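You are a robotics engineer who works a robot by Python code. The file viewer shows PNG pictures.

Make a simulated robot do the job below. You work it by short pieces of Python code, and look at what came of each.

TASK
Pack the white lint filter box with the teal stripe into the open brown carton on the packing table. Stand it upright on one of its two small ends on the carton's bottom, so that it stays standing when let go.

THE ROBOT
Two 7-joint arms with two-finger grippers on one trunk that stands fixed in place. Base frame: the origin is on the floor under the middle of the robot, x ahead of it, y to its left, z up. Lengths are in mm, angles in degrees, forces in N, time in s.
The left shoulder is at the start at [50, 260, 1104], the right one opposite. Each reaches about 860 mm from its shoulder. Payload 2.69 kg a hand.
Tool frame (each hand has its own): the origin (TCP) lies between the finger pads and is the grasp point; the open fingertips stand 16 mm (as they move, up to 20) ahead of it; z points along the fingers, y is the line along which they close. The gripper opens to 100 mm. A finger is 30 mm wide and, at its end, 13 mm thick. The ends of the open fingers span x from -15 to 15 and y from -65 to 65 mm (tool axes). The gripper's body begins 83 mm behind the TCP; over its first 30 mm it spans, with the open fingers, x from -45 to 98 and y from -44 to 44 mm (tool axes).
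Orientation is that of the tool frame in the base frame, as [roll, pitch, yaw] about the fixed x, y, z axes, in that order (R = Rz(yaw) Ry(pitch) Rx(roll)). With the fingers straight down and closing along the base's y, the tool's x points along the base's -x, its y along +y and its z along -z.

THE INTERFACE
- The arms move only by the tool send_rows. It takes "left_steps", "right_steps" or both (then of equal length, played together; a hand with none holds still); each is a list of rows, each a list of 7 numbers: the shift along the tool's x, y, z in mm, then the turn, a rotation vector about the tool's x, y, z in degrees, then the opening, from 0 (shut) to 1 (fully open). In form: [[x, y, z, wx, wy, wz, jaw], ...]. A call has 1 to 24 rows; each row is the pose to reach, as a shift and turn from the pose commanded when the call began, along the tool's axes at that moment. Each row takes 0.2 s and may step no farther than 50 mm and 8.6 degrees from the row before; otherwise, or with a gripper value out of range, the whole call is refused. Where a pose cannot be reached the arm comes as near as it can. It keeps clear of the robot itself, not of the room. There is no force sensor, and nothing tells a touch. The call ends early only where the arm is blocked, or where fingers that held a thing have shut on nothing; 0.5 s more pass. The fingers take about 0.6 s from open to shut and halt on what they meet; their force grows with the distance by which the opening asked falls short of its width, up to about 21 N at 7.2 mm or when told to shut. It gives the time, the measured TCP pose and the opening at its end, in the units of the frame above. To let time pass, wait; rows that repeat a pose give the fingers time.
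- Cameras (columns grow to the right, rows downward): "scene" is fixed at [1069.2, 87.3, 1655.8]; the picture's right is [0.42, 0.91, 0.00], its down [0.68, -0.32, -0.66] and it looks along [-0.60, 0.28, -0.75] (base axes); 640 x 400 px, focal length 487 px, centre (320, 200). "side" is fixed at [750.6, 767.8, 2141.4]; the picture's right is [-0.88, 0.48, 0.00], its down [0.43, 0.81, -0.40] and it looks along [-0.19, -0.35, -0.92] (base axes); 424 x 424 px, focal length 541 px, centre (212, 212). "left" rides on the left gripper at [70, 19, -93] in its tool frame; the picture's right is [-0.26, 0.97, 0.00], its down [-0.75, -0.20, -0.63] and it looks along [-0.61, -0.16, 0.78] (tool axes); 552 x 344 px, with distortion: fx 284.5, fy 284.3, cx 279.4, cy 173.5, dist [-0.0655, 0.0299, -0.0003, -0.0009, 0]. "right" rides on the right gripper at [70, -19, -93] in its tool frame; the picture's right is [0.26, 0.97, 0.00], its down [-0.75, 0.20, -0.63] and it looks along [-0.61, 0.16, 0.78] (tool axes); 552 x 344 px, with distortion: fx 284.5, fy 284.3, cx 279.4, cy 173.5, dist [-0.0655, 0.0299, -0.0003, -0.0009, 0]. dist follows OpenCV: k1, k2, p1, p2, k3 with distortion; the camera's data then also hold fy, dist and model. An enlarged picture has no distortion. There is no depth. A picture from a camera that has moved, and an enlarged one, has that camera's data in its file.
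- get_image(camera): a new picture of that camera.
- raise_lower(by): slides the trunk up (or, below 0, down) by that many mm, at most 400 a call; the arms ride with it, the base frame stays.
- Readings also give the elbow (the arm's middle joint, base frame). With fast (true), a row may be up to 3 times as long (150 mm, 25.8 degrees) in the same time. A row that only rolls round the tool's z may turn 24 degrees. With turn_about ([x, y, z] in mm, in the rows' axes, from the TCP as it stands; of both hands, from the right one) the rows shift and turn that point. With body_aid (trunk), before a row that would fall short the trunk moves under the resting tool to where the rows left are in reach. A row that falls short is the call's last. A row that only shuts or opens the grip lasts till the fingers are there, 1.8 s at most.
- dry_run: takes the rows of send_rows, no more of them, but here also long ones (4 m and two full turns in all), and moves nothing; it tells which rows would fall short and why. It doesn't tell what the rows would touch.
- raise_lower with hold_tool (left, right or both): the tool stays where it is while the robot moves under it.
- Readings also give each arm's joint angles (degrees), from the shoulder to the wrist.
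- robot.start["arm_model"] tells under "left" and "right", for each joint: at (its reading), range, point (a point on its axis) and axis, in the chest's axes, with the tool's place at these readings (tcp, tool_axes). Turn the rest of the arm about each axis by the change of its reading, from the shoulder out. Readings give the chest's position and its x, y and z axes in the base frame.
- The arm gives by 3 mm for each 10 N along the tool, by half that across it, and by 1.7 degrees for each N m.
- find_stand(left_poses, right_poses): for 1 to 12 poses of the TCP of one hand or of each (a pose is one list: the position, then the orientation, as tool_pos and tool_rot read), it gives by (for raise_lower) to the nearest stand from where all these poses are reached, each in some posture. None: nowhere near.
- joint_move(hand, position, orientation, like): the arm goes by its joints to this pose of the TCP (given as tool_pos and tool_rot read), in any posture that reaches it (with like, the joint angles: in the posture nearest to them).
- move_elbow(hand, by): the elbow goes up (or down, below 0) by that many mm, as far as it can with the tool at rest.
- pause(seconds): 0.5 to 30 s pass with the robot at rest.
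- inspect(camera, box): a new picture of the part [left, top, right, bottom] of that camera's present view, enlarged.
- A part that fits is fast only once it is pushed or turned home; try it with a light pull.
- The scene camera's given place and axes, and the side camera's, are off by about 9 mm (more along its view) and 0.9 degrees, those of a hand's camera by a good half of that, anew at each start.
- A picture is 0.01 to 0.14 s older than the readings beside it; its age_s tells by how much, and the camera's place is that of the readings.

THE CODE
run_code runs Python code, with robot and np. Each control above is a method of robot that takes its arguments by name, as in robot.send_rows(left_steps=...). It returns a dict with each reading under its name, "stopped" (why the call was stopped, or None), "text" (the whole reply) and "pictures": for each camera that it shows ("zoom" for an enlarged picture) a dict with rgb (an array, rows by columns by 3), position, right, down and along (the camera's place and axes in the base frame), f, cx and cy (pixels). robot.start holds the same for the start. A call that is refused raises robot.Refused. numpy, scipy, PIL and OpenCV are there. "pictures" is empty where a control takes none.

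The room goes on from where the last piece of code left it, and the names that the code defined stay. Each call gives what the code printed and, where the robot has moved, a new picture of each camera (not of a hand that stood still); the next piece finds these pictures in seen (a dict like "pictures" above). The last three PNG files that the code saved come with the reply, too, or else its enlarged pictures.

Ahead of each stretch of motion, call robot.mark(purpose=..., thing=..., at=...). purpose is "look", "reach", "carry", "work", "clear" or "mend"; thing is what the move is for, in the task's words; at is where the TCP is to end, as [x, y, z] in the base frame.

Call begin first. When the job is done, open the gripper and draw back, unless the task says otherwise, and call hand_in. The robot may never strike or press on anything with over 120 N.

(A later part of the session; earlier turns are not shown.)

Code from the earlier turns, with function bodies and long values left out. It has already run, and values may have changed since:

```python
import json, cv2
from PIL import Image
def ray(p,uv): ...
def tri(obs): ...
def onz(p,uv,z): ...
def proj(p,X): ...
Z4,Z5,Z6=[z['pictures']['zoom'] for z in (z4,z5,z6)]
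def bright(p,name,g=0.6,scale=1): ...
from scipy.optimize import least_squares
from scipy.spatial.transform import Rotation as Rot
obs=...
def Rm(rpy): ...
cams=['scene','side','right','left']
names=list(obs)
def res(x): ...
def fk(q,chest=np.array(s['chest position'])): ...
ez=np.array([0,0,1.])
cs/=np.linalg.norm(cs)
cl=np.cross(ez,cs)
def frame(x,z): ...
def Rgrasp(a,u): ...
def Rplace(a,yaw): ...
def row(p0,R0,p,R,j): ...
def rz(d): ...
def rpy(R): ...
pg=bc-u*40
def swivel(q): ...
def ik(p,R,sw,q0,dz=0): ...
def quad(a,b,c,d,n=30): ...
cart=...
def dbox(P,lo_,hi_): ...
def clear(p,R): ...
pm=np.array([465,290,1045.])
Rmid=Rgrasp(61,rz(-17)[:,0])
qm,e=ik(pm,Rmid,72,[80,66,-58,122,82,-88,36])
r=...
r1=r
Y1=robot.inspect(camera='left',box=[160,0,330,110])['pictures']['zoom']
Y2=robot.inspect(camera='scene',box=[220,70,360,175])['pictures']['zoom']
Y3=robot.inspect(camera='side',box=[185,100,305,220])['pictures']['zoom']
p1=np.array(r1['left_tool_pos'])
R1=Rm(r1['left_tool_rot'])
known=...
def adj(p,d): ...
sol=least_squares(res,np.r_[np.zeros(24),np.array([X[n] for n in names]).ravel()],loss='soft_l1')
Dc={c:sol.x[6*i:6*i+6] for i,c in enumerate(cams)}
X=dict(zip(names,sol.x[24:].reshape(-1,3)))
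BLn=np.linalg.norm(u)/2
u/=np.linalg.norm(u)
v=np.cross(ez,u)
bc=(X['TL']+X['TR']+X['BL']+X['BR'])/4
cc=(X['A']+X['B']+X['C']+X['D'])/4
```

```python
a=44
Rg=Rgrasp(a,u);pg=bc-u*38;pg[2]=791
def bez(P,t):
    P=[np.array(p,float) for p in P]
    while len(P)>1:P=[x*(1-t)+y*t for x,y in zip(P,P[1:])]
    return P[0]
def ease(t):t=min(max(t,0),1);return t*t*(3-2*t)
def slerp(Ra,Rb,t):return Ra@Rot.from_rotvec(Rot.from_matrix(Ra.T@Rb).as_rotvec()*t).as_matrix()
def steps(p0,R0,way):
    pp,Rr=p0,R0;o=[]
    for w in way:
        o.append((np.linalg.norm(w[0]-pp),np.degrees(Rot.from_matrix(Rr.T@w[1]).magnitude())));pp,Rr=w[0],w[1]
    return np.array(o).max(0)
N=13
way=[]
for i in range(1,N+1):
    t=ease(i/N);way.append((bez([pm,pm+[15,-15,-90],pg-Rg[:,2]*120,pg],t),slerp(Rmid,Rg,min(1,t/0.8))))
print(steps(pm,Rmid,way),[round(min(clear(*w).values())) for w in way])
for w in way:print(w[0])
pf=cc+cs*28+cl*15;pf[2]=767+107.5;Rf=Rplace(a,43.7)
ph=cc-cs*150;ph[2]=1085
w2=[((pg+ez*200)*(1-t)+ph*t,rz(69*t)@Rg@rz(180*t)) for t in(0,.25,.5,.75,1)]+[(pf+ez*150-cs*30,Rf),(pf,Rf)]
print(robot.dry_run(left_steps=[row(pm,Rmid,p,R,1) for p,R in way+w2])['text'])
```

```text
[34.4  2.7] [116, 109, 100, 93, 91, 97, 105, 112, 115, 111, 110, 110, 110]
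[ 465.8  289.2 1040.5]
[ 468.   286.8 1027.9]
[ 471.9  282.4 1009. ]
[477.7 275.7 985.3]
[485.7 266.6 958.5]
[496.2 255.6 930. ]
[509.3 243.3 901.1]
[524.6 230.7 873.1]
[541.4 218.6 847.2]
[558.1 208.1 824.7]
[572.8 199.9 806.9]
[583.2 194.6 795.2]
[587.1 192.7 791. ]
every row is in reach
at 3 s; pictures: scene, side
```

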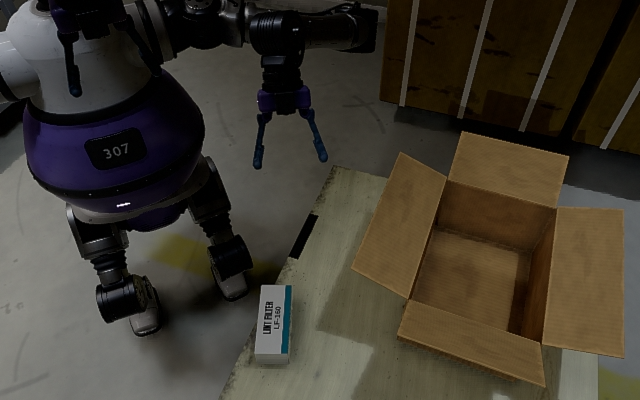

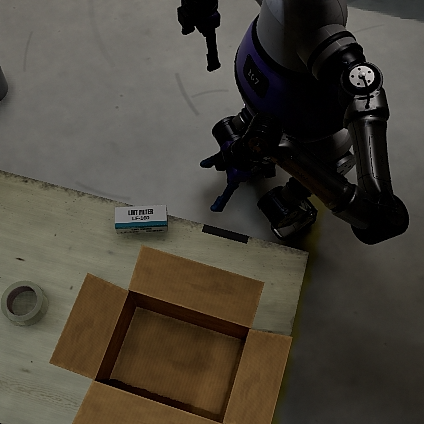

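```python
cur=[pm.copy(),Rmid.copy()]
def go(way,j=None):
    r=robot.send_rows(left_steps=[row(cur[0],cur[1],w[0],w[1],float(w[2] if j is None else j)) for w in way])
    cur[0],cur[1]=np.array(way[-1][0]),np.array(way[-1][1]);print(r['text']);print('aim',cur[0],rpy(cur[1]));return r
robot.mark(purpose='reach',thing='white lint filter box with the teal stripe',at=[float(x) for x in pg])
r=go(way,1)
Y4=robot.inspect(camera='scene',box=[190,220,370,380])['pictures']['zoom']
Y5=robot.inspect(camera='side',box=[100,150,240,290])['pictures']['zoom']
bright(Y4,'a.png',0.55);bright(Y5,'b.png',0.5,2)
```

```text
clock: 5.8
left_tool_pos: [586.9, 191.5, 791.2]
left_tool_rot: [-179.9, 45.9, 154.5]
left_finger_gap: 100.1
left_joint angles: [49.5, 47.3, -66.6, 102.5, 38.8, -47.1, 34.4]
left_elbow: [236.0, 488.6, 957.5]
right_tool_pos: [372.1, 61.5, 1227.7]
right_tool_rot: [179.8, 0.0, -179.9]
right_finger_gap: 99.9
right_joint angles: [123.9, -3.2, -72.4, 68.3, -61.5, 114.2, -96.9]
right_elbow: [319.4, -222.6, 1292.1]
left joints allow a turn about the tool's z of: [280.0, -190.0]
trunk travel left (down, up): [-162.0, 161.0]
chest position: [0.9, 1.4, 1103.8]
chest axes: [[1.0, 0.0, -0.0001], [0.0, 1.0, 0.0], [0.0001, 0.0, 1.0]]
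aim [587.1 192.7 791. ] [-180.    46.   154.6]
at 6 s; pictures: scene, left, side, a.png, b.png
```

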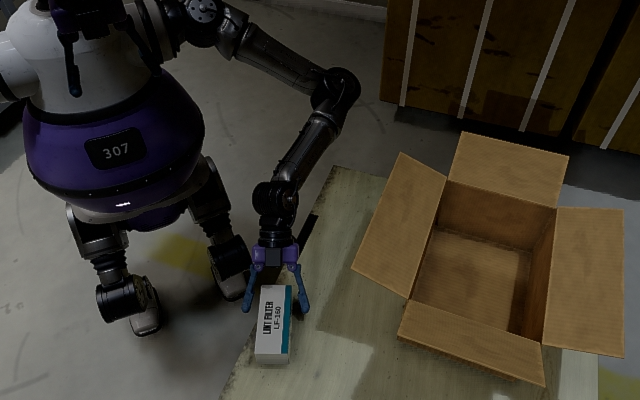

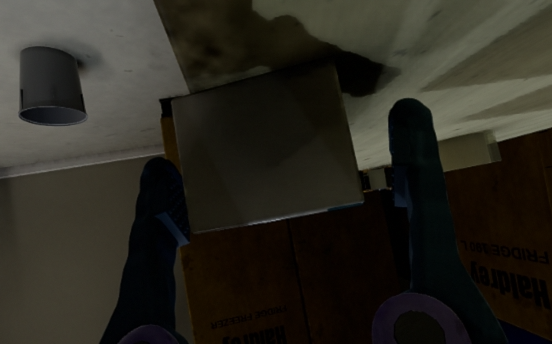

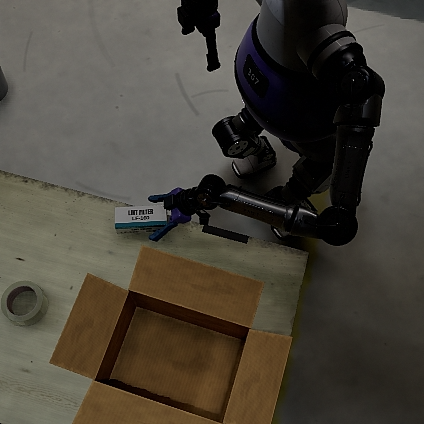

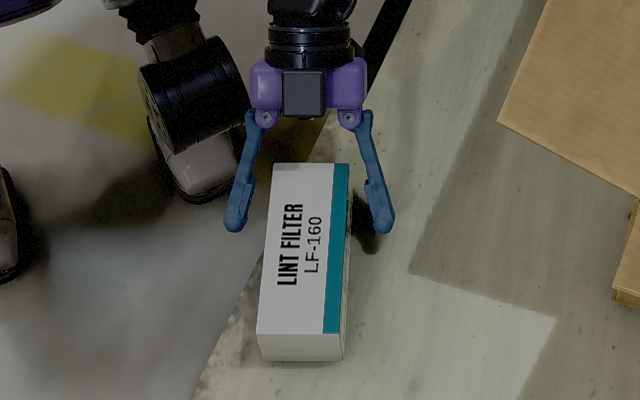

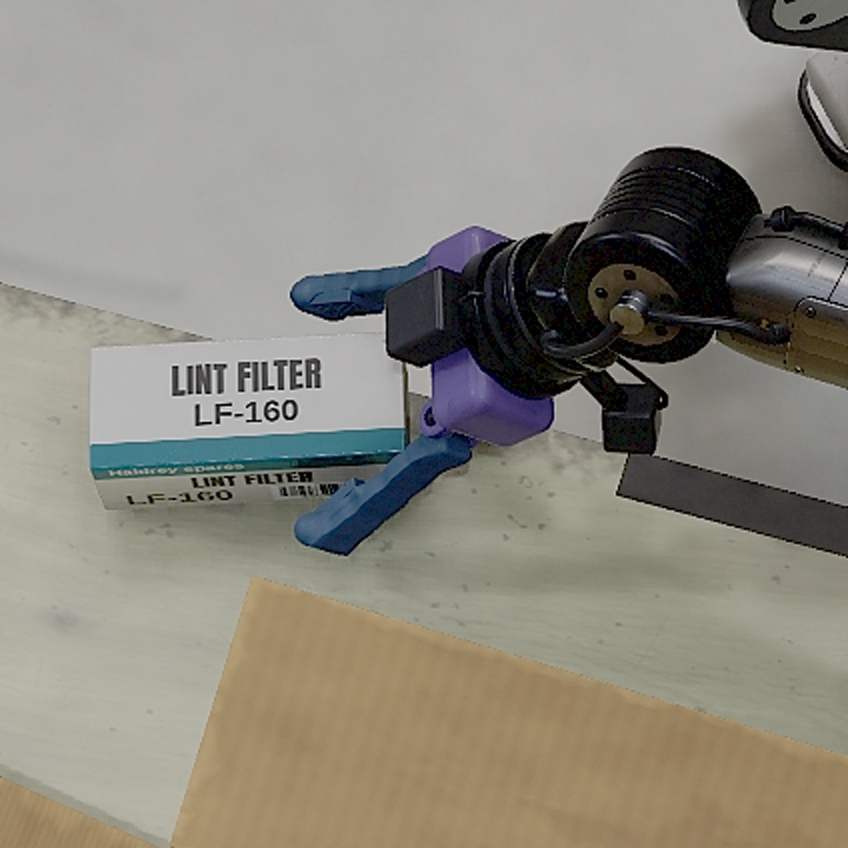

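```python
L0=seen['left'];rg=r
for n in('TR','BR','bBR'):print(n,proj(adj(L0,Dc['left']),X[n]))
robot.mark(purpose='reach',thing='white lint filter box with the teal stripe',at=[float(x) for x in pg])
r=go([(pg,Rg)],0)
L1=robot.get_image(camera='left')['pictures']['left']
Y4=robot.inspect(camera='scene',box=[190,220,370,380])['pictures']['zoom']
bright(Y4,'a.png',0.55);bright(L1,'b.png',0.5,2)
```

```text
TR [197.5 229.8]
BR [373.2 197.1]
bBR [338.9  49.3]
clock: 7.0
left_tool_pos: [586.9, 191.5, 791.3]
left_tool_rot: [-180.0, 45.9, 154.5]
left_finger_gap: 60.4
left_joint angles: [49.5, 47.3, -66.6, 102.5, 38.8, -47.1, 34.4]
left_elbow: [236.0, 488.6, 957.5]
right_tool_pos: [372.0, 61.6, 1227.7]
right_tool_rot: [179.8, 0.0, -179.9]
right_finger_gap: 99.9
right_joint angles: [123.9, -3.2, -72.4, 68.3, -61.5, 114.2, -96.9]
right_elbow: [319.4, -222.6, 1292.1]
left joints allow a turn about the tool's z of: [280.0, -190.0]
trunk travel left (down, up): [-162.0, 161.0]
chest position: [0.8, 1.4, 1103.8]
chest axes: [[1.0, 0.0, 0.0], [0.0, 1.0, 0.0], [0.0, 0.0, 1.0]]
aim [587.1 192.7 791. ] [180.   46.  154.6]
at 7 s; pictures: scene, left, side, a.png, b.png
```

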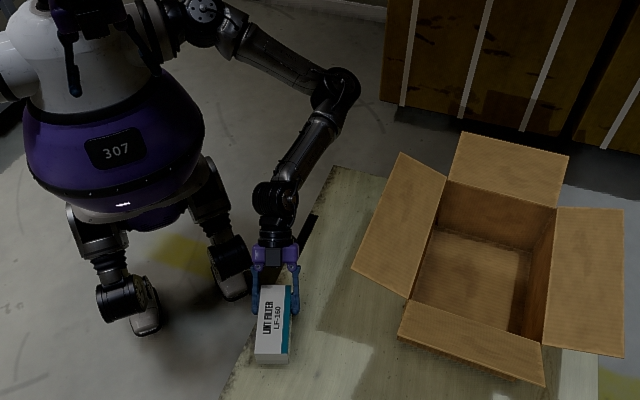

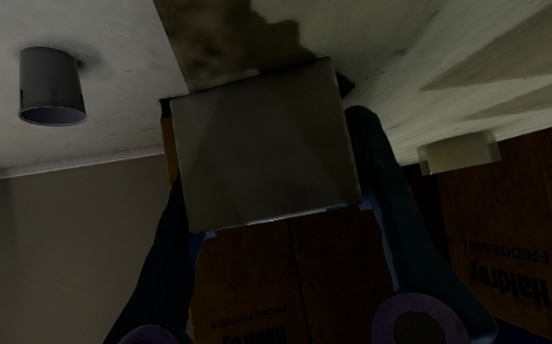

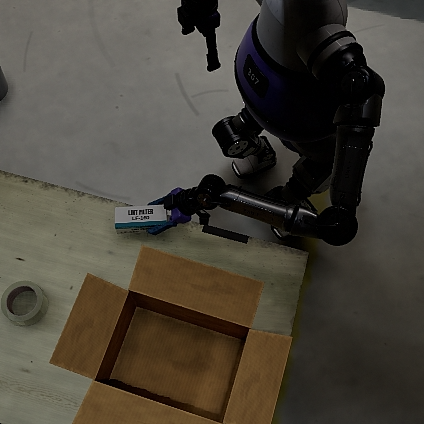

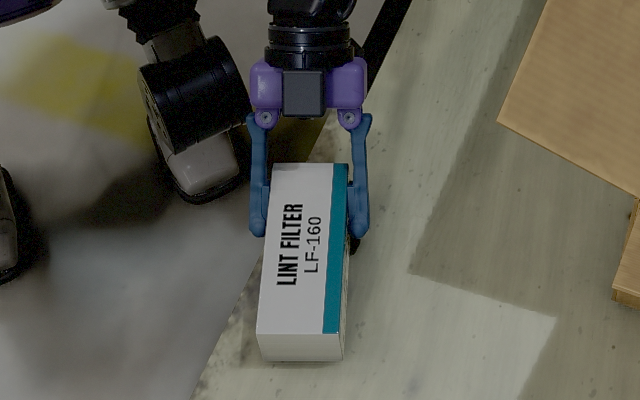

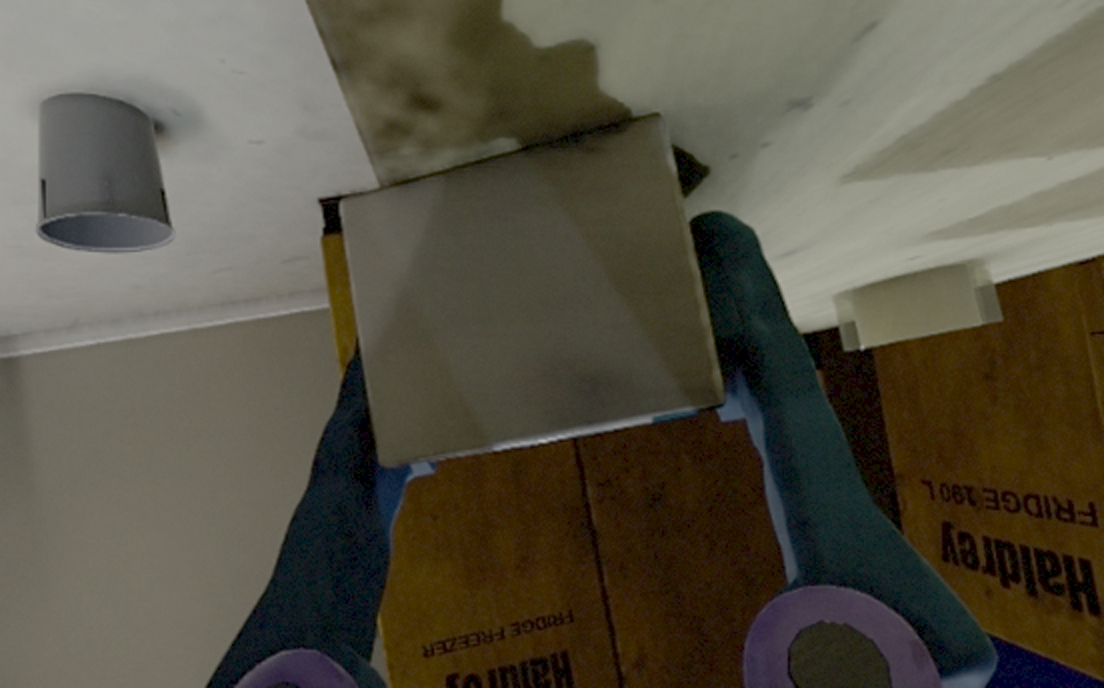

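```python
pgm=np.array(r['left_tool_pos']);Rgm=Rm(r['left_tool_rot'])
Bc=Rgm.T@(bc-ez*24.7-pgm);Bc[1]=0;BR_=Rg.T@np.c_[u,v,ez];half=np.array([69.6,29.8,24.7])
sg=np.array([[i,j,k] for i in(-1,1) for j in(-1,1) for k in(-1,1)])
def corners(p,R):return p+(Bc+(sg*half)@BR_.T)@R.T
def bclear(p,R):return dbox(((cart-p)@R-Bc)@BR_,-half,half)
pf=cc+cs*22+cl*15;pf[2]=766+107.5;Rf=Rplace(a,43.7)
print('final',pf,clear(pf,Rf),bclear(pf,Rf),corners(pf,Rf))
pa=pf+ez*125
def trap(t,k=0.18):
    t=min(max(t,0),1);V=1/(1-k)
    return V*t*t/(2*k) if t<k else (1-V*(1-t)**2/(2*k) if t>1-k else V*(t-k/2))
ctrl=[pg,pg+ez*200,pg+ez*370+[0,40,0],pa+ez*150-cs*30,pa]
T=np.linspace(0,1,400);PP=np.array([bez(ctrl,t) for t in T]);L=np.r_[0,np.cumsum(np.linalg.norm(np.diff(PP,axis=0),axis=1))]
dy=43.7-np.degrees(np.arctan2(u[1],u[0]))
way=[]
for i in range(1,25):
    t=np.interp(trap(i/24,0.25)*L[-1],L,T);f=trap((i-2)/20.5,0.16)
    way.append((bez(ctrl,t),rz(dy*f)@Rg@rz(180*f)))
print(steps(pg,Rg,way))
for w in way:print(w[0],round(min(clear(*w).values())),round(bclear(*w)),round(corners(*w)[:,2].min()),round(np.linalg.norm(w[0]-205*w[1][:,2]-[50,260,1104])))
print(robot.dry_run(left_steps=[row(pg,Rg,p,R,0) for p,R in way])['text'])
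```

```text
final [721.9 588.2 873.5] {'fing': np.float64(58.89302311548363), 'body': np.float64(16.685701393890124), 'back': np.float64(3.778759324597892)} 53.36966603996664 [[723.4 630.9 905.4]
 [687.7 596.7 905.4]
 [764.6 587.8 905.4]
 [728.9 553.7 905.4]
 [723.4 630.9 766.2]
 [687.7 596.7 766.2]
 [764.6 587.8 766.2]
 [728.9 553.7 766.2]]
[37.3  8.2]
[587.1 192.7 794.1] 109 183 764 437
[587.1 192.7 803.4] 106 176 773 434
[587.1 193.  819. ] 103 164 788 428
[587.2 193.9 840.7] 105 148 808 419
[587.5 196.  868.6] 93 131 832 410
[588.4 200.6 902.5] 78 116 860 401
[590.2 208.9 938.8] 58 95 889 397
[593.2 221.4 973.7] 54 75 917 398
[ 597.8  238.8 1006.4] 74 70 941 403
[ 604.1  261.2 1035.4] 86 74 963 413
[ 612.1  288.3 1059.8] 86 65 979 427
[ 621.6  319.  1078.7] 75 49 991 443
[ 632.1  352.1 1092. ] 74 44 997 461
[ 643.5  386.7 1099.9] 79 56 999 480
[ 655.4  421.9 1102.7] 93 62 997 500
[ 667.6  457.  1100.4] 107 65 992 521
[ 680.   491.4 1092.9] 118 64 982 542
[ 692.4  524.  1079.8] 124 64 968 562
[ 703.2  551.  1062. ] 132 76 951 581
[ 711.3  569.6 1042.7] 115 72 932 594
[ 716.7  580.5 1024.8] 101 58 916 603
[ 719.9  585.8 1010.5] 91 53 902 608
[ 721.5  587.8 1001.5] 84 50 894 610
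[721.9 588.2 998.5] 82 50 891 610
every row is in reach
at 7 s; pictures: scene, side
```

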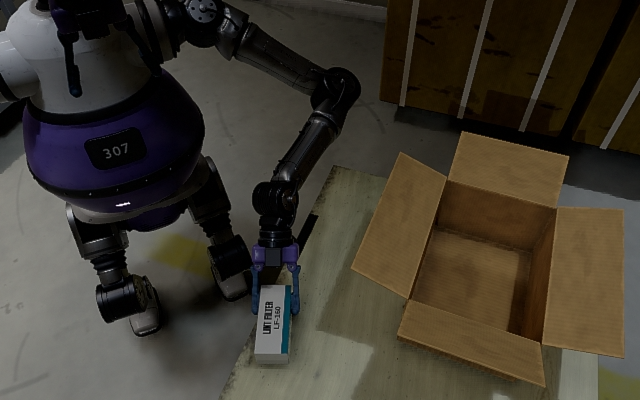

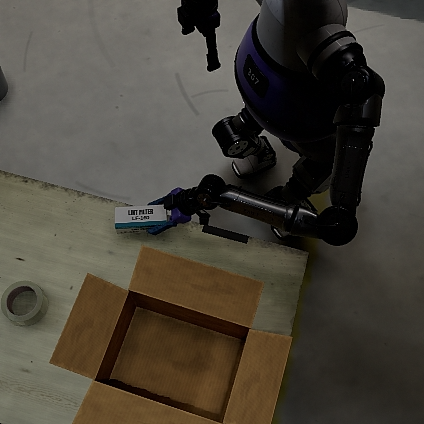

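```python
pf=cc+cs*32+cl*20;pf[2]=766+107.5;pa=pf+ez*110
ctrl=[pg,pg+ez*200,pg+ez*375+[0,40,0],pa+ez*165-cs*30,pa]
PP=np.array([bez(ctrl,t) for t in T]);L=np.r_[0,np.cumsum(np.linalg.norm(np.diff(PP,axis=0),axis=1))]
way=[]
for i in range(1,25):
    t=np.interp(trap(i/24,0.25)*L[-1],L,T);f=trap((i-2)/20.5,0.16)
    way.append((bez(ctrl,t),rz(dy*f)@Rg@rz(180*f)))
mc=min(min(min(clear(*w).values()),bclear(*w)) for w in way);print(steps(pg,Rg,way),mc)
d=robot.dry_run(left_steps=[row(pg,Rg,p,R,0) for p,R in way[1:]+[(pf,Rf)]])['text'];print(d)
if mc>35 and 'every row' in d:
    robot.mark(purpose='carry',thing='white lint filter box with the teal stripe',at=[float(x) for x in pf])
    r=go(way,0)
    L2=robot.get_image(camera='left')['pictures']['left']
    Y6=robot.inspect(camera='scene',box=[400,170,590,320])['pictures']['zoom']
    Y7=robot.inspect(camera='side',box=[130,280,270,420])['pictures']['zoom']
    bright(Y6,'a.png',0.55,2);bright(Y7,'b.png',0.5,2);bright(L2,'c.png',0.5,2)
```

```text
[38.3  8.2] 39.6879997275506
every row is in reach
clock: 12.3
left_tool_pos: [726.2, 598.7, 984.1]
left_tool_rot: [179.8, -46.0, 43.9]
left_finger_gap: 60.4
left_joint angles: [91.3, 44.5, -87.3, 44.6, 53.5, -61.3, -127.8]
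left_elbow: [301.6, 476.4, 1107.9]
right_tool_pos: [372.0, 61.5, 1227.7]
right_tool_rot: [179.8, 0.0, -179.9]
right_finger_gap: 99.9
right_joint angles: [124.1, -3.3, -72.3, 67.9, -61.5, 114.4, -97.1]
right_elbow: [317.5, -218.2, 1288.3]
left joints allow a turn about the tool's z of: [40.0, -320.0]
trunk travel left (down, up): [-162.0, 161.0]
chest position: [0.7, -0.4, 1101.3]
chest axes: [[1.0, 0.0, 0.0], [0.0, 1.0, 0.0001], [0.0, -0.0001, 1.0]]
aim [725.7 598.8 983.5] [180.  -46.   43.7]
at 12 s; pictures: scene, left, side, a.png, b.png, c.png
```

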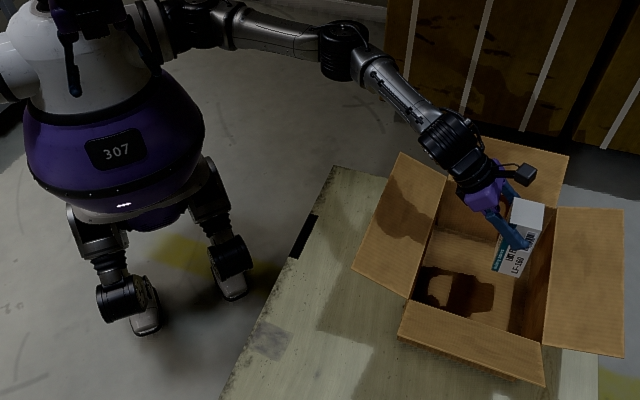

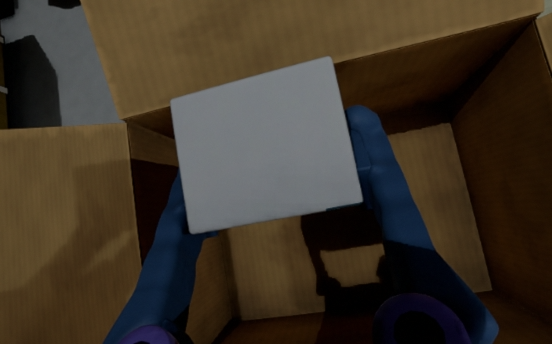

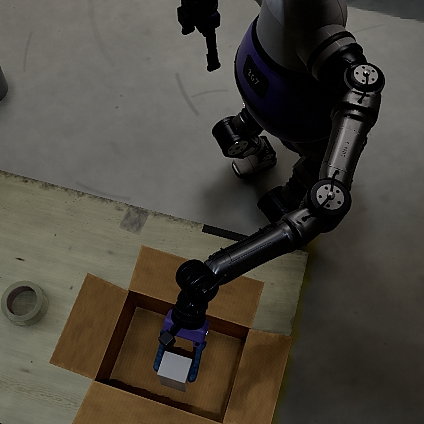

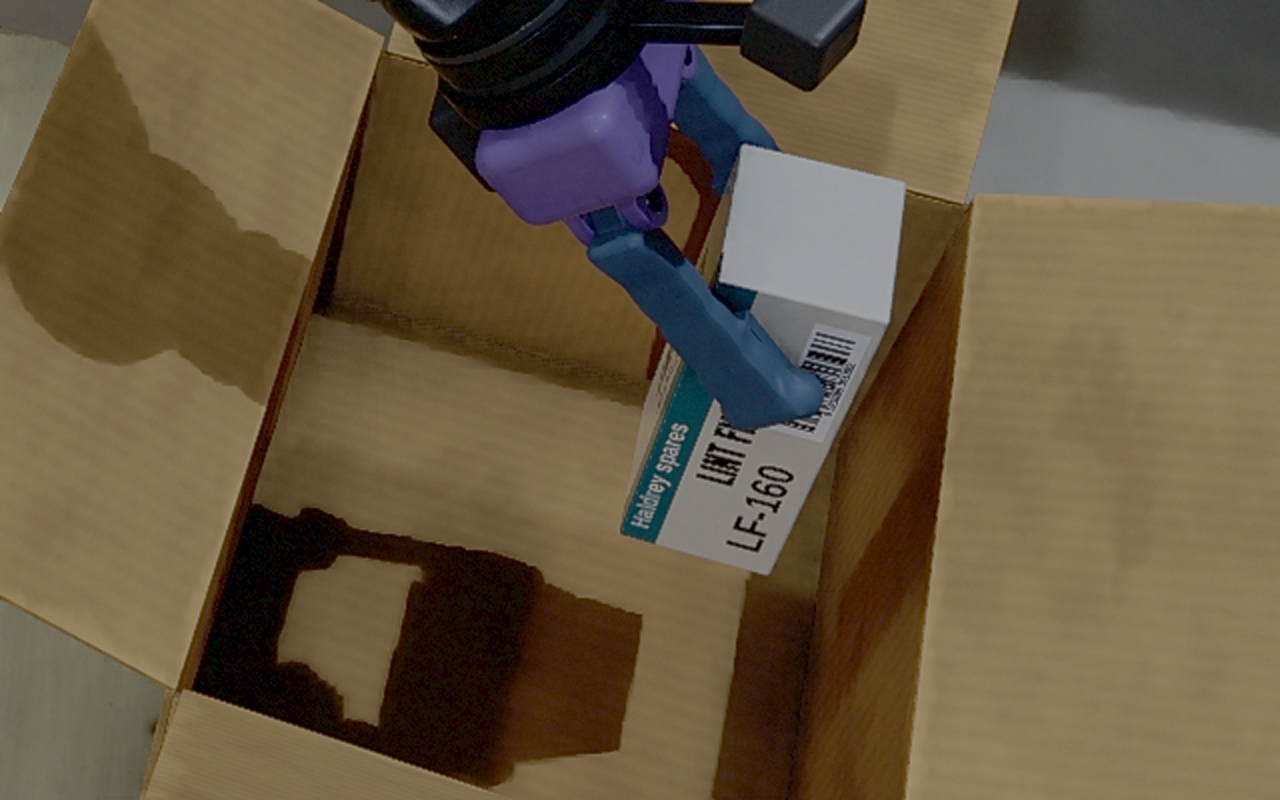

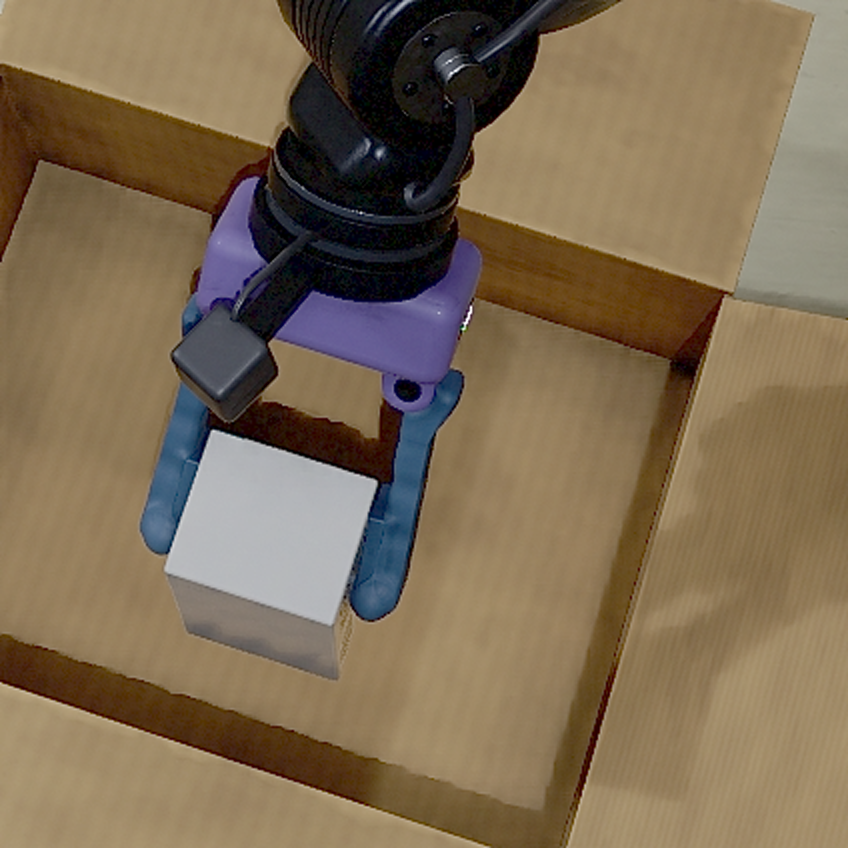

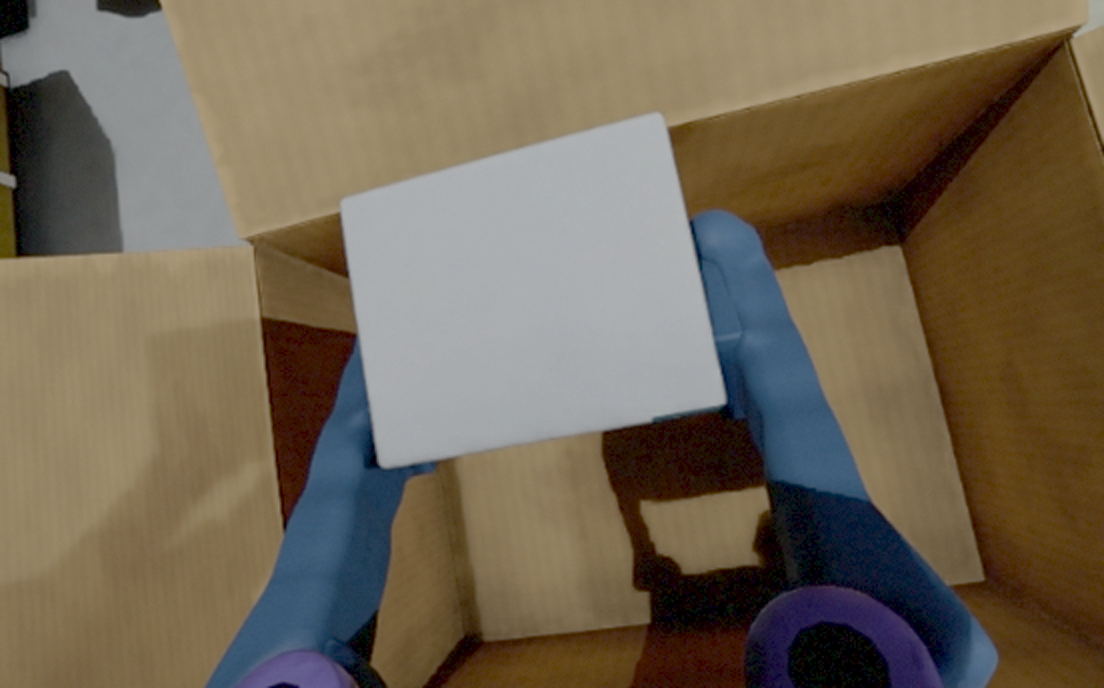

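```python
h=lambda x,y:(x/2,y/2)
obs.update({'t_np':[('scene',Y6,h(743,145)),('side',Y7,h(379,480)),('left',L2,h(379,469))],
't_fp':[('scene',Y6,h(906,183)),('side',Y7,h(333,625)),('left',L2,h(340,200))],
't_fm':[('scene',Y6,h(889,323)),('side',Y7,h(165,572)),('left',L2,h(661,111))],
't_nm':[('scene',Y6,h(719,282)),('side',Y7,h(212,431)),('left',L2,h(726,405))],
'b_fm':[('scene',Y6,h(768,575)),('side',Y7,h(187,633))],
'flA':[('side',Y7,h(38,158)),('left',L2,h(985,581))],
'flB':[('side',Y7,h(697,367)),('left',L2,h(470,636)),('scene',Y6,h(312,313))]})
obs['C'].append(('left',L2,h(248,238)));obs['D'].append(('left',L2,h(1072,33)))
obs['TR'].append(('left',L0,(189,234)));obs['BR'].append(('left',L0,(364,203)));obs['bBR'].append(('left',L0,(333,59)))
names=list(obs)
X0=np.array([X[n] if n in X else tri([(adj(p,Dc[c]),uv) for c,p,uv in obs[n]])[0] for n in names])
sol=least_squares(res,np.r_[sol.x[:24],X0.ravel()],loss='soft_l1')
Dc={c:sol.x[6*i:6*i+6] for i,c in enumerate(cams)};X=dict(zip(names,sol.x[24:].reshape(-1,3)))
print(sol.cost,Dc)
for n in names:print(n,X[n],[round(float(np.linalg.norm(proj(adj(p,Dc[c]),X[n])-uv)),1) for c,p,uv in obs[n]])
pn=np.array(r['left_tool_pos']);Rn=Rm(r['left_tool_rot']);print(corners(pn,Rn))
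bo=[(c,p,uv,sv) for n,sv in dict(t_np=(-1,1,1),t_fp=(1,1,1),t_fm=(1,-1,1),t_nm=(-1,-1,1),b_fm=(1,-1,-1)).items() for c,p,uv in obs[n]]+[('scene',Y6,h(620,533),(-1,-1,-1)),('side',Y7,h(337,680),(1,1,-1))]
def rb(x):
    R=np.c_[cs,cl,ez]@Rot.from_rotvec(np.radians(x[3:6])).as_matrix()
    return np.concatenate([proj(adj(p,Dc[c]),x[:3]+R@(np.array(sv)*x[6:9]))-uv for c,p,uv,sv in bo])
o=least_squares(rb,np.r_[pn-ez*38,0,0,0,25,30,70]);print(o.x,o.cost)
```

```text
32.79781585767955 {'scene': array([-3.1, -1.9, 20.4, -0.3, -1. ,  0.5]), 'side': array([ -5.3,   3.4, -12.4,   0.4,   1.2,   0.4]), 'right': array([ 3.2, -2.1, -4.2,  0.3,  0.1, -0.1]), 'left': array([ 1.6, -3.8, -6.7, -0.4, -0.5,  0. ])}
TL [670.1 119.6 809. ] [0.2, 0.3, 1.0, 0.4]
TR [544.4 179.5 809.5] [1.2, 0.8, 1.3, 0.6, 0.8]
BR [569.5 232.9 809.2] [0.6, 0.1, 0.5, 0.6, 0.6]
BL [695.5 173.3 809.5] [1.1, 0.7, 0.4, 1.2]
bBL [695.  173.3 760.3] [0.7, 0.7]
bBR [569.5 232.7 761.4] [0.8, 0.9, 0.9, 1.7]
A [740.3 383.  916. ] [1.1, 2.4, 1.4]
B [536.8 595.8 916.5] [0.3, 1.1, 0.9]
C [691.6 743.2 915.8] [1.2, 1.0, 0.4, 0.7]
D [892.4 529.  915.8] [0.7, 0.3, 1.4, 0.3]
FA [666.1 310.6 954.5] [0.4, 1.6, 0.4, 0.4]
FB [460.5 527.4 954.4] [0.4, 1.3, 0.9, 0.8]
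GB [474.2 664.4 966.7] [0.3, 0.9, 0.3]
GC [625.8 807.6 967.9] [0.4, 0.2]
HC [765.6 814.3 954.3] [0.2, 0.9, 1.1]
IA [804.9 316.  966.5] [0.6, 0.4, 0.4, 0.4]
ID [956.5 458.9 967.6] [0.5, 0.2, 1.5, 0.1]
Tc [260.7 473.4 760.7] [0.4, 0.3, 0.3]
tp1 [488.4 278.4 760.8] [0.7, 1.0, 0.4]
tp2 [396.8 370.  760.8] [0.3, 0.6, 0.2]
bB [534.5 596.1 760.5] [0.7, 0.9]
t_np [ 690.3  607.1 1012.8] [0.2, 0.6, 0.2]
t_fp [ 726.   641.1 1014.3] [0.3, 0.2, 0.2]
t_fm [ 767.   598.6 1014.6] [0.2, 0.4, 0.2]
t_nm [ 731.7  564.6 1012.6] [0.2, 0.5, 0.1]
b_fm [770.2 601.  876. ] [0.6, 0.7]
flA [738.2 378.7 756.8] [0.3, 0.4]
flB [535.2 594.6 750.8] [2.1, 1.8, 1.2]
[[ 726.8  640.6 1017. ]
 [ 691.1  606.5 1015.3]
 [ 768.   597.6 1017.1]
 [ 732.3  563.4 1015.4]
 [ 730.5  643.7  877.9]
 [ 694.9  609.6  876.2]
 [ 771.7  600.7  878. ]
 [ 736.1  566.5  876.3]]
[730.4 604.  944.6  -0.3  -1.6   0.2  24.6  29.6  69. ] 2.304218683645339
at 12 s; pictures: none, as the robot has not moved
```

```python
W1=robot.inspect(camera='left',box=[440,250,540,320])['pictures']['zoom']
W2=robot.inspect(camera='side',box=[110,275,180,345])['pictures']['zoom']
W3=robot.inspect(camera='scene',box=[405,165,505,245])['pictures']['zoom']
def overlay(p,c,name,g=0.5):
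    im=cv2.resize((255*(p['rgb']/255.0)**g).astype(np.uint8),None,fx=2,fy=2,interpolation=cv2.INTER_CUBIC)
    for n in 'ABCD':
        for z,col in((755,(255,0,0)),(765,(0,255,0)),(775,(0,0,255)),(916,(255,255,0))):
            q=2*proj(adj(p,Dc[c]),[X[n][0],X[n][1],z])
            if np.abs(q).max()<5000:cv2.circle(im,(int(q[0]),int(q[1])),2,col,-1)
    Image.fromarray(im).save(name)
overlay(W1,'left','a.png');overlay(W2,'side','b.png');overlay(W3,'scene','c.png')
```

```text
at 12 s; pictures: a.png, b.png, c.png
```

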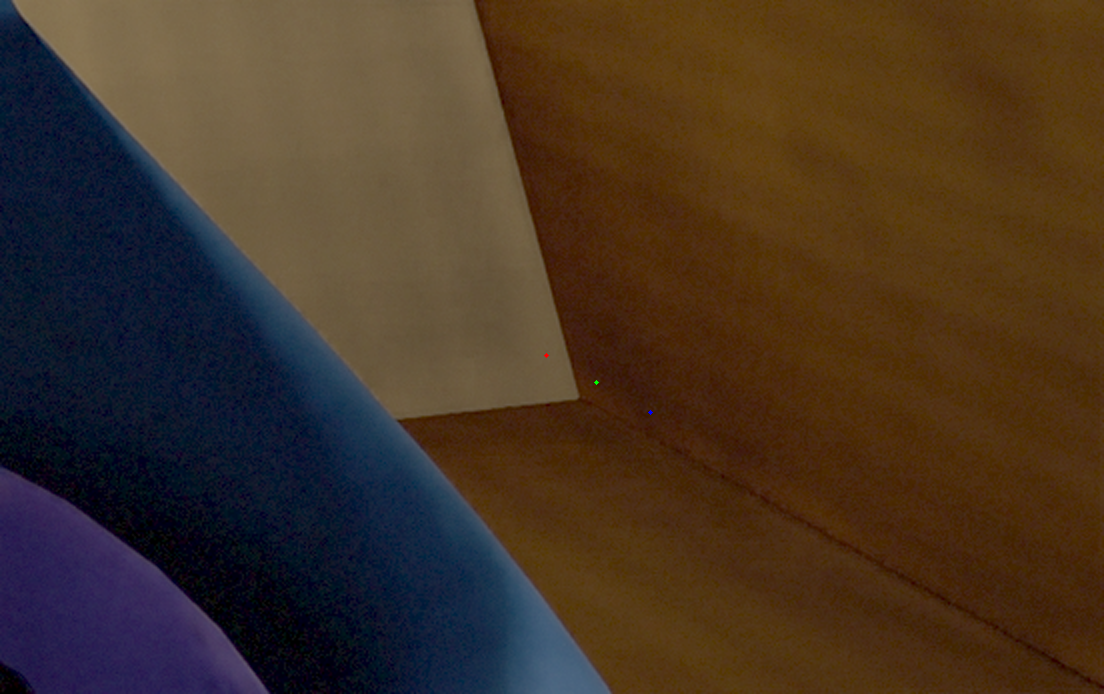

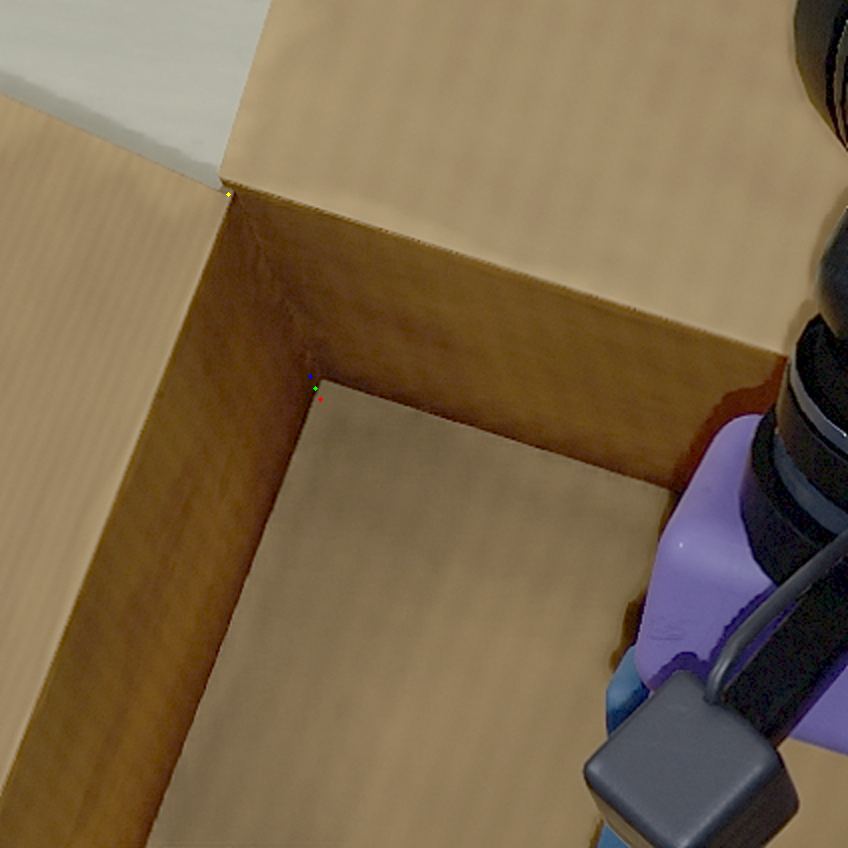

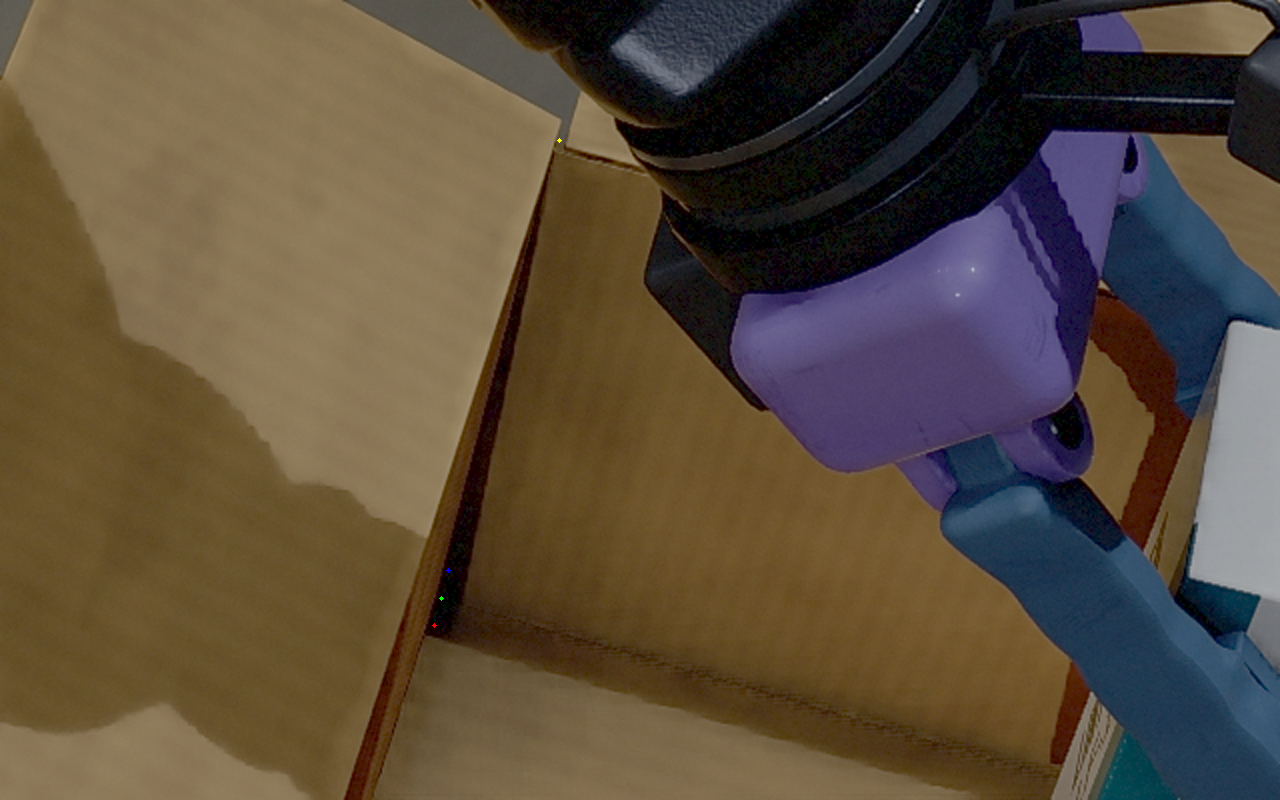

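```python
Rf=Rplace(44.2,43.7);pf[2]=871.3
p0,R0=cur[0].copy(),cur[1].copy()
way=[(p0+(pf-p0)*t,slerp(R0,Rf,min(1,t/0.8))) for t in(.07,.22,.42,.61,.77,.88,.945,.98,1)]
print(clear(pf,Rf),bclear(pf,Rf))
d=robot.dry_run(left_steps=[row(p0,R0,p,R,0) for p,R in way])['text'];print(d)
if 'every row' in d:
    robot.mark(purpose='carry',thing='white lint filter box with the teal stripe',at=[float(x) for x in pf])
    r=go(way,0)
    L3=robot.get_image(camera='left')['pictures']['left']
    Y8=robot.inspect(camera='scene',box=[410,200,570,325])['pictures']['zoom']
    Y9=robot.inspect(camera='side',box=[130,280,270,420])['pictures']['zoom']
    bright(Y8,'a.png',0.5,2);bright(Y9,'b.png',0.5,2);bright(L3,'c.png',0.5,2)
```

```text
{'fing': np.float64(49.04765407790598), 'body': np.float64(26.265767695447153), 'back': np.float64(8.985494199677056)} 43.04047471033595
every row is in reach
clock: 14.3
left_tool_pos: [727.9, 599.5, 873.0]
left_tool_rot: [-179.9, -44.1, 43.4]
left_finger_gap: 60.4
left_joint angles: [80.6, 41.4, -86.4, 38.5, 52.5, -52.1, -125.2]
left_elbow: [307.3, 462.0, 1064.0]
right_tool_pos: [371.6, 61.1, 1227.9]
right_tool_rot: [179.8, 0.1, -179.9]
right_finger_gap: 99.9
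right_joint angles: [124.0, -3.3, -72.3, 67.9, -61.5, 114.4, -97.1]
right_elbow: [317.5, -218.2, 1288.3]
left joints allow a turn about the tool's z of: [50.0, -310.0]
trunk travel left (down, up): [-162.0, 161.0]
chest position: [0.4, -0.7, 1101.4]
chest axes: [[1.0, 0.0, 0.0004], [0.0, 1.0, 0.0004], [-0.0004, -0.0004, 1.0]]
aim [725.7 598.8 871.3] [180.  -44.2  43.7]
at 14 s; pictures: scene, left, side, a.png, b.png, c.png
```

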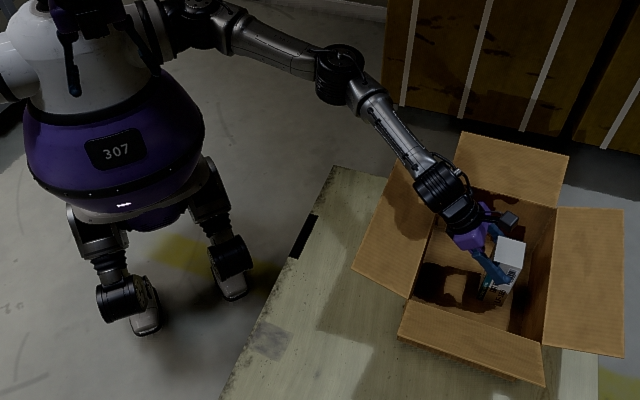

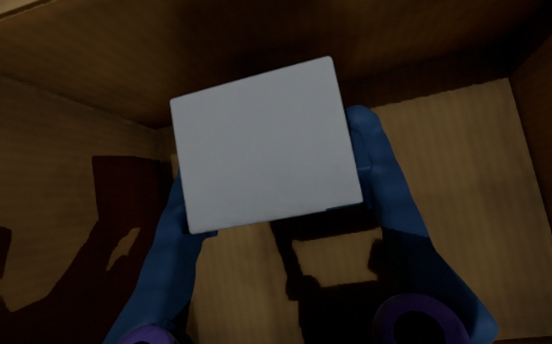

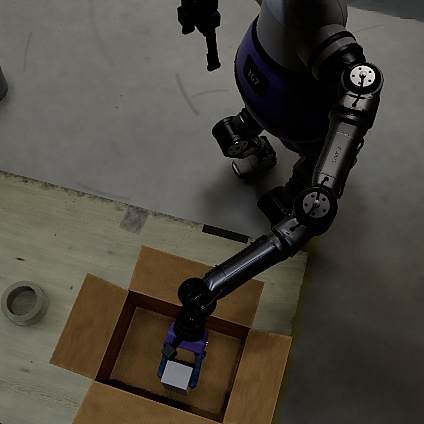

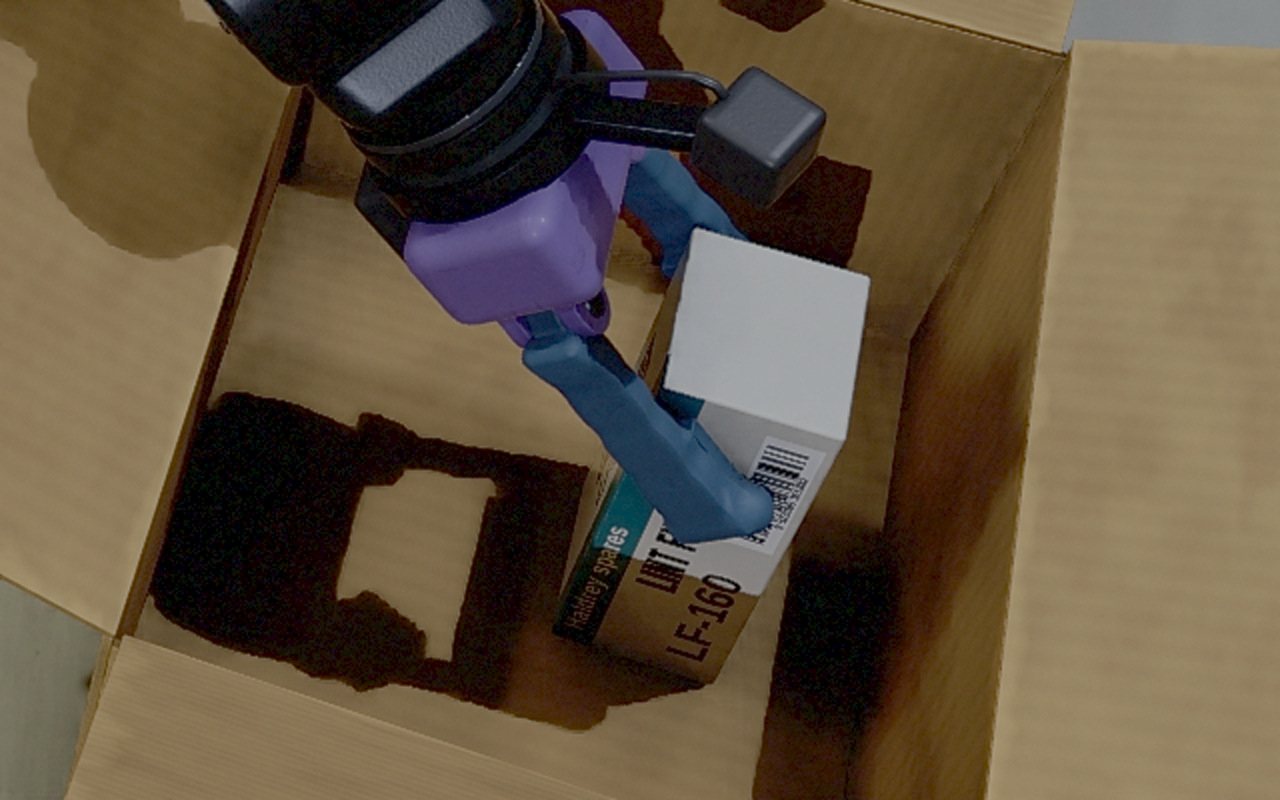

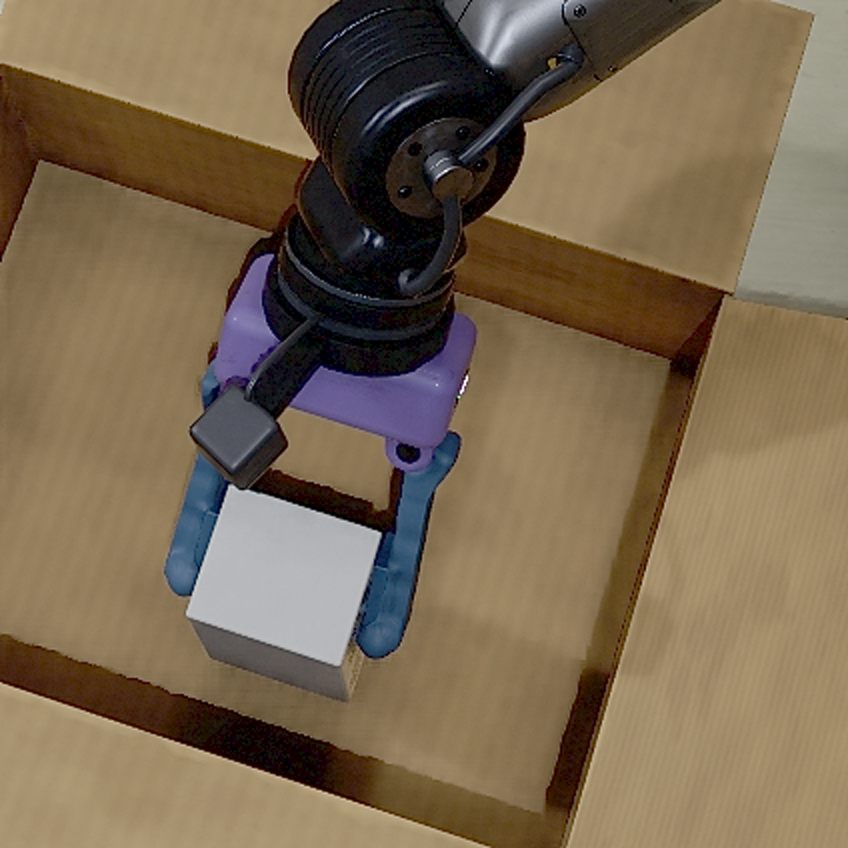

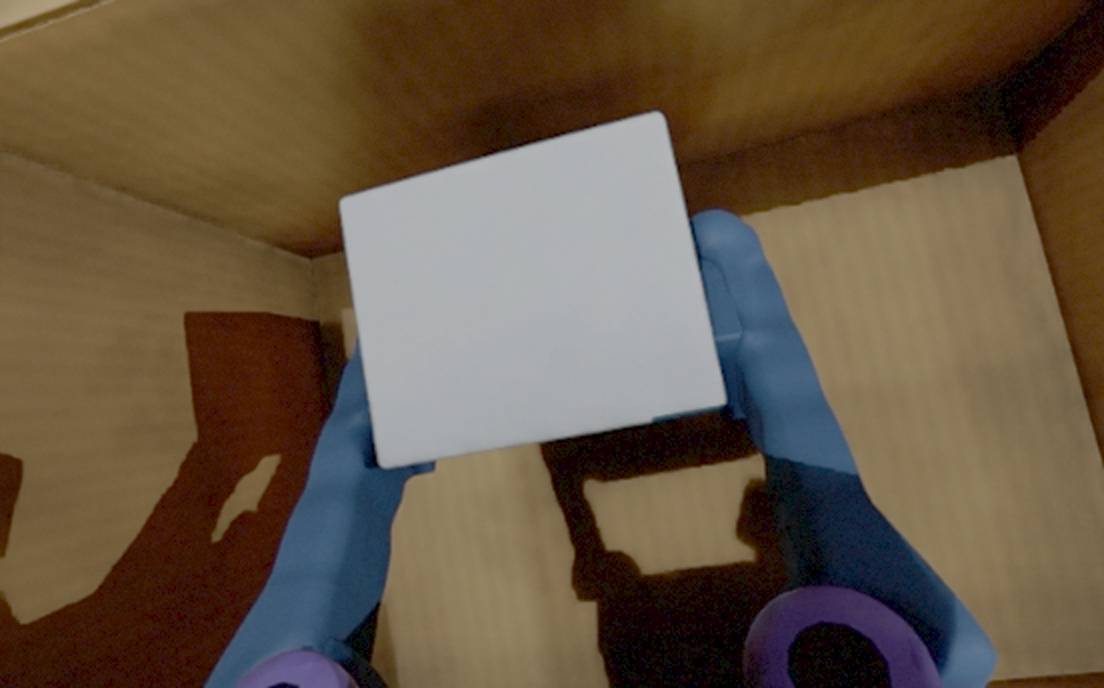

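```python
pe=pf-cs*130+ez*200
way=[(pf,Rf)]+[(bez([pf,pf-cs*40+ez*70,pe],ease(i/10)),Rf) for i in range(1,11)]
print(steps(pf,Rf,way),[round(min(clear(*w).values())) for w in way])
d=robot.dry_run(left_steps=[row(pf,Rf,p,R,1) for p,R in way])['text'];print(d)
if 'every row' in d:
    robot.mark(purpose='clear',thing='white lint filter box with the teal stripe',at=[float(x) for x in pe])
    r=go(way,1)
    Y10=robot.inspect(camera='scene',box=[410,200,570,325])['pictures']['zoom']
    Y11=robot.inspect(camera='side',box=[130,280,270,420])['pictures']['zoom']
    bright(Y10,'a.png',0.5,2);bright(Y11,'b.png',0.5,2)
```

```text
[37.  0.] [9, 10, 13, 25, 38, 58, 71, 86, 103, 117, 122]
every row is in reach
clock: 17.4
left_tool_pos: [632.2, 509.2, 1071.2]
left_tool_rot: [-179.8, -44.1, 43.3]
left_finger_gap: 99.2
left_joint angles: [101.0, 57.3, -86.0, 82.4, 53.3, -86.4, -114.6]
left_elbow: [242.1, 526.9, 1138.5]
right_tool_pos: [372.4, 60.9, 1227.5]
right_tool_rot: [179.8, 0.0, -179.9]
right_finger_gap: 99.9
right_joint angles: [124.2, -3.4, -72.3, 67.6, -61.4, 114.5, -97.2]
right_elbow: [315.2, -222.4, 1289.5]
left joints allow a turn about the tool's z of: [60.0, -360.0]
trunk travel left (down, up): [-162.0, 161.0]
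chest position: [-0.4, 0.2, 1101.0]
chest axes: [[1.0, 0.0, -0.0003], [0.0, 1.0, -0.0001], [0.0003, 0.0001, 1.0]]
aim [ 631.7  508.9 1071.3] [180.  -44.2  43.7]
at 17 s; pictures: scene, left, side, a.png, b.png
```

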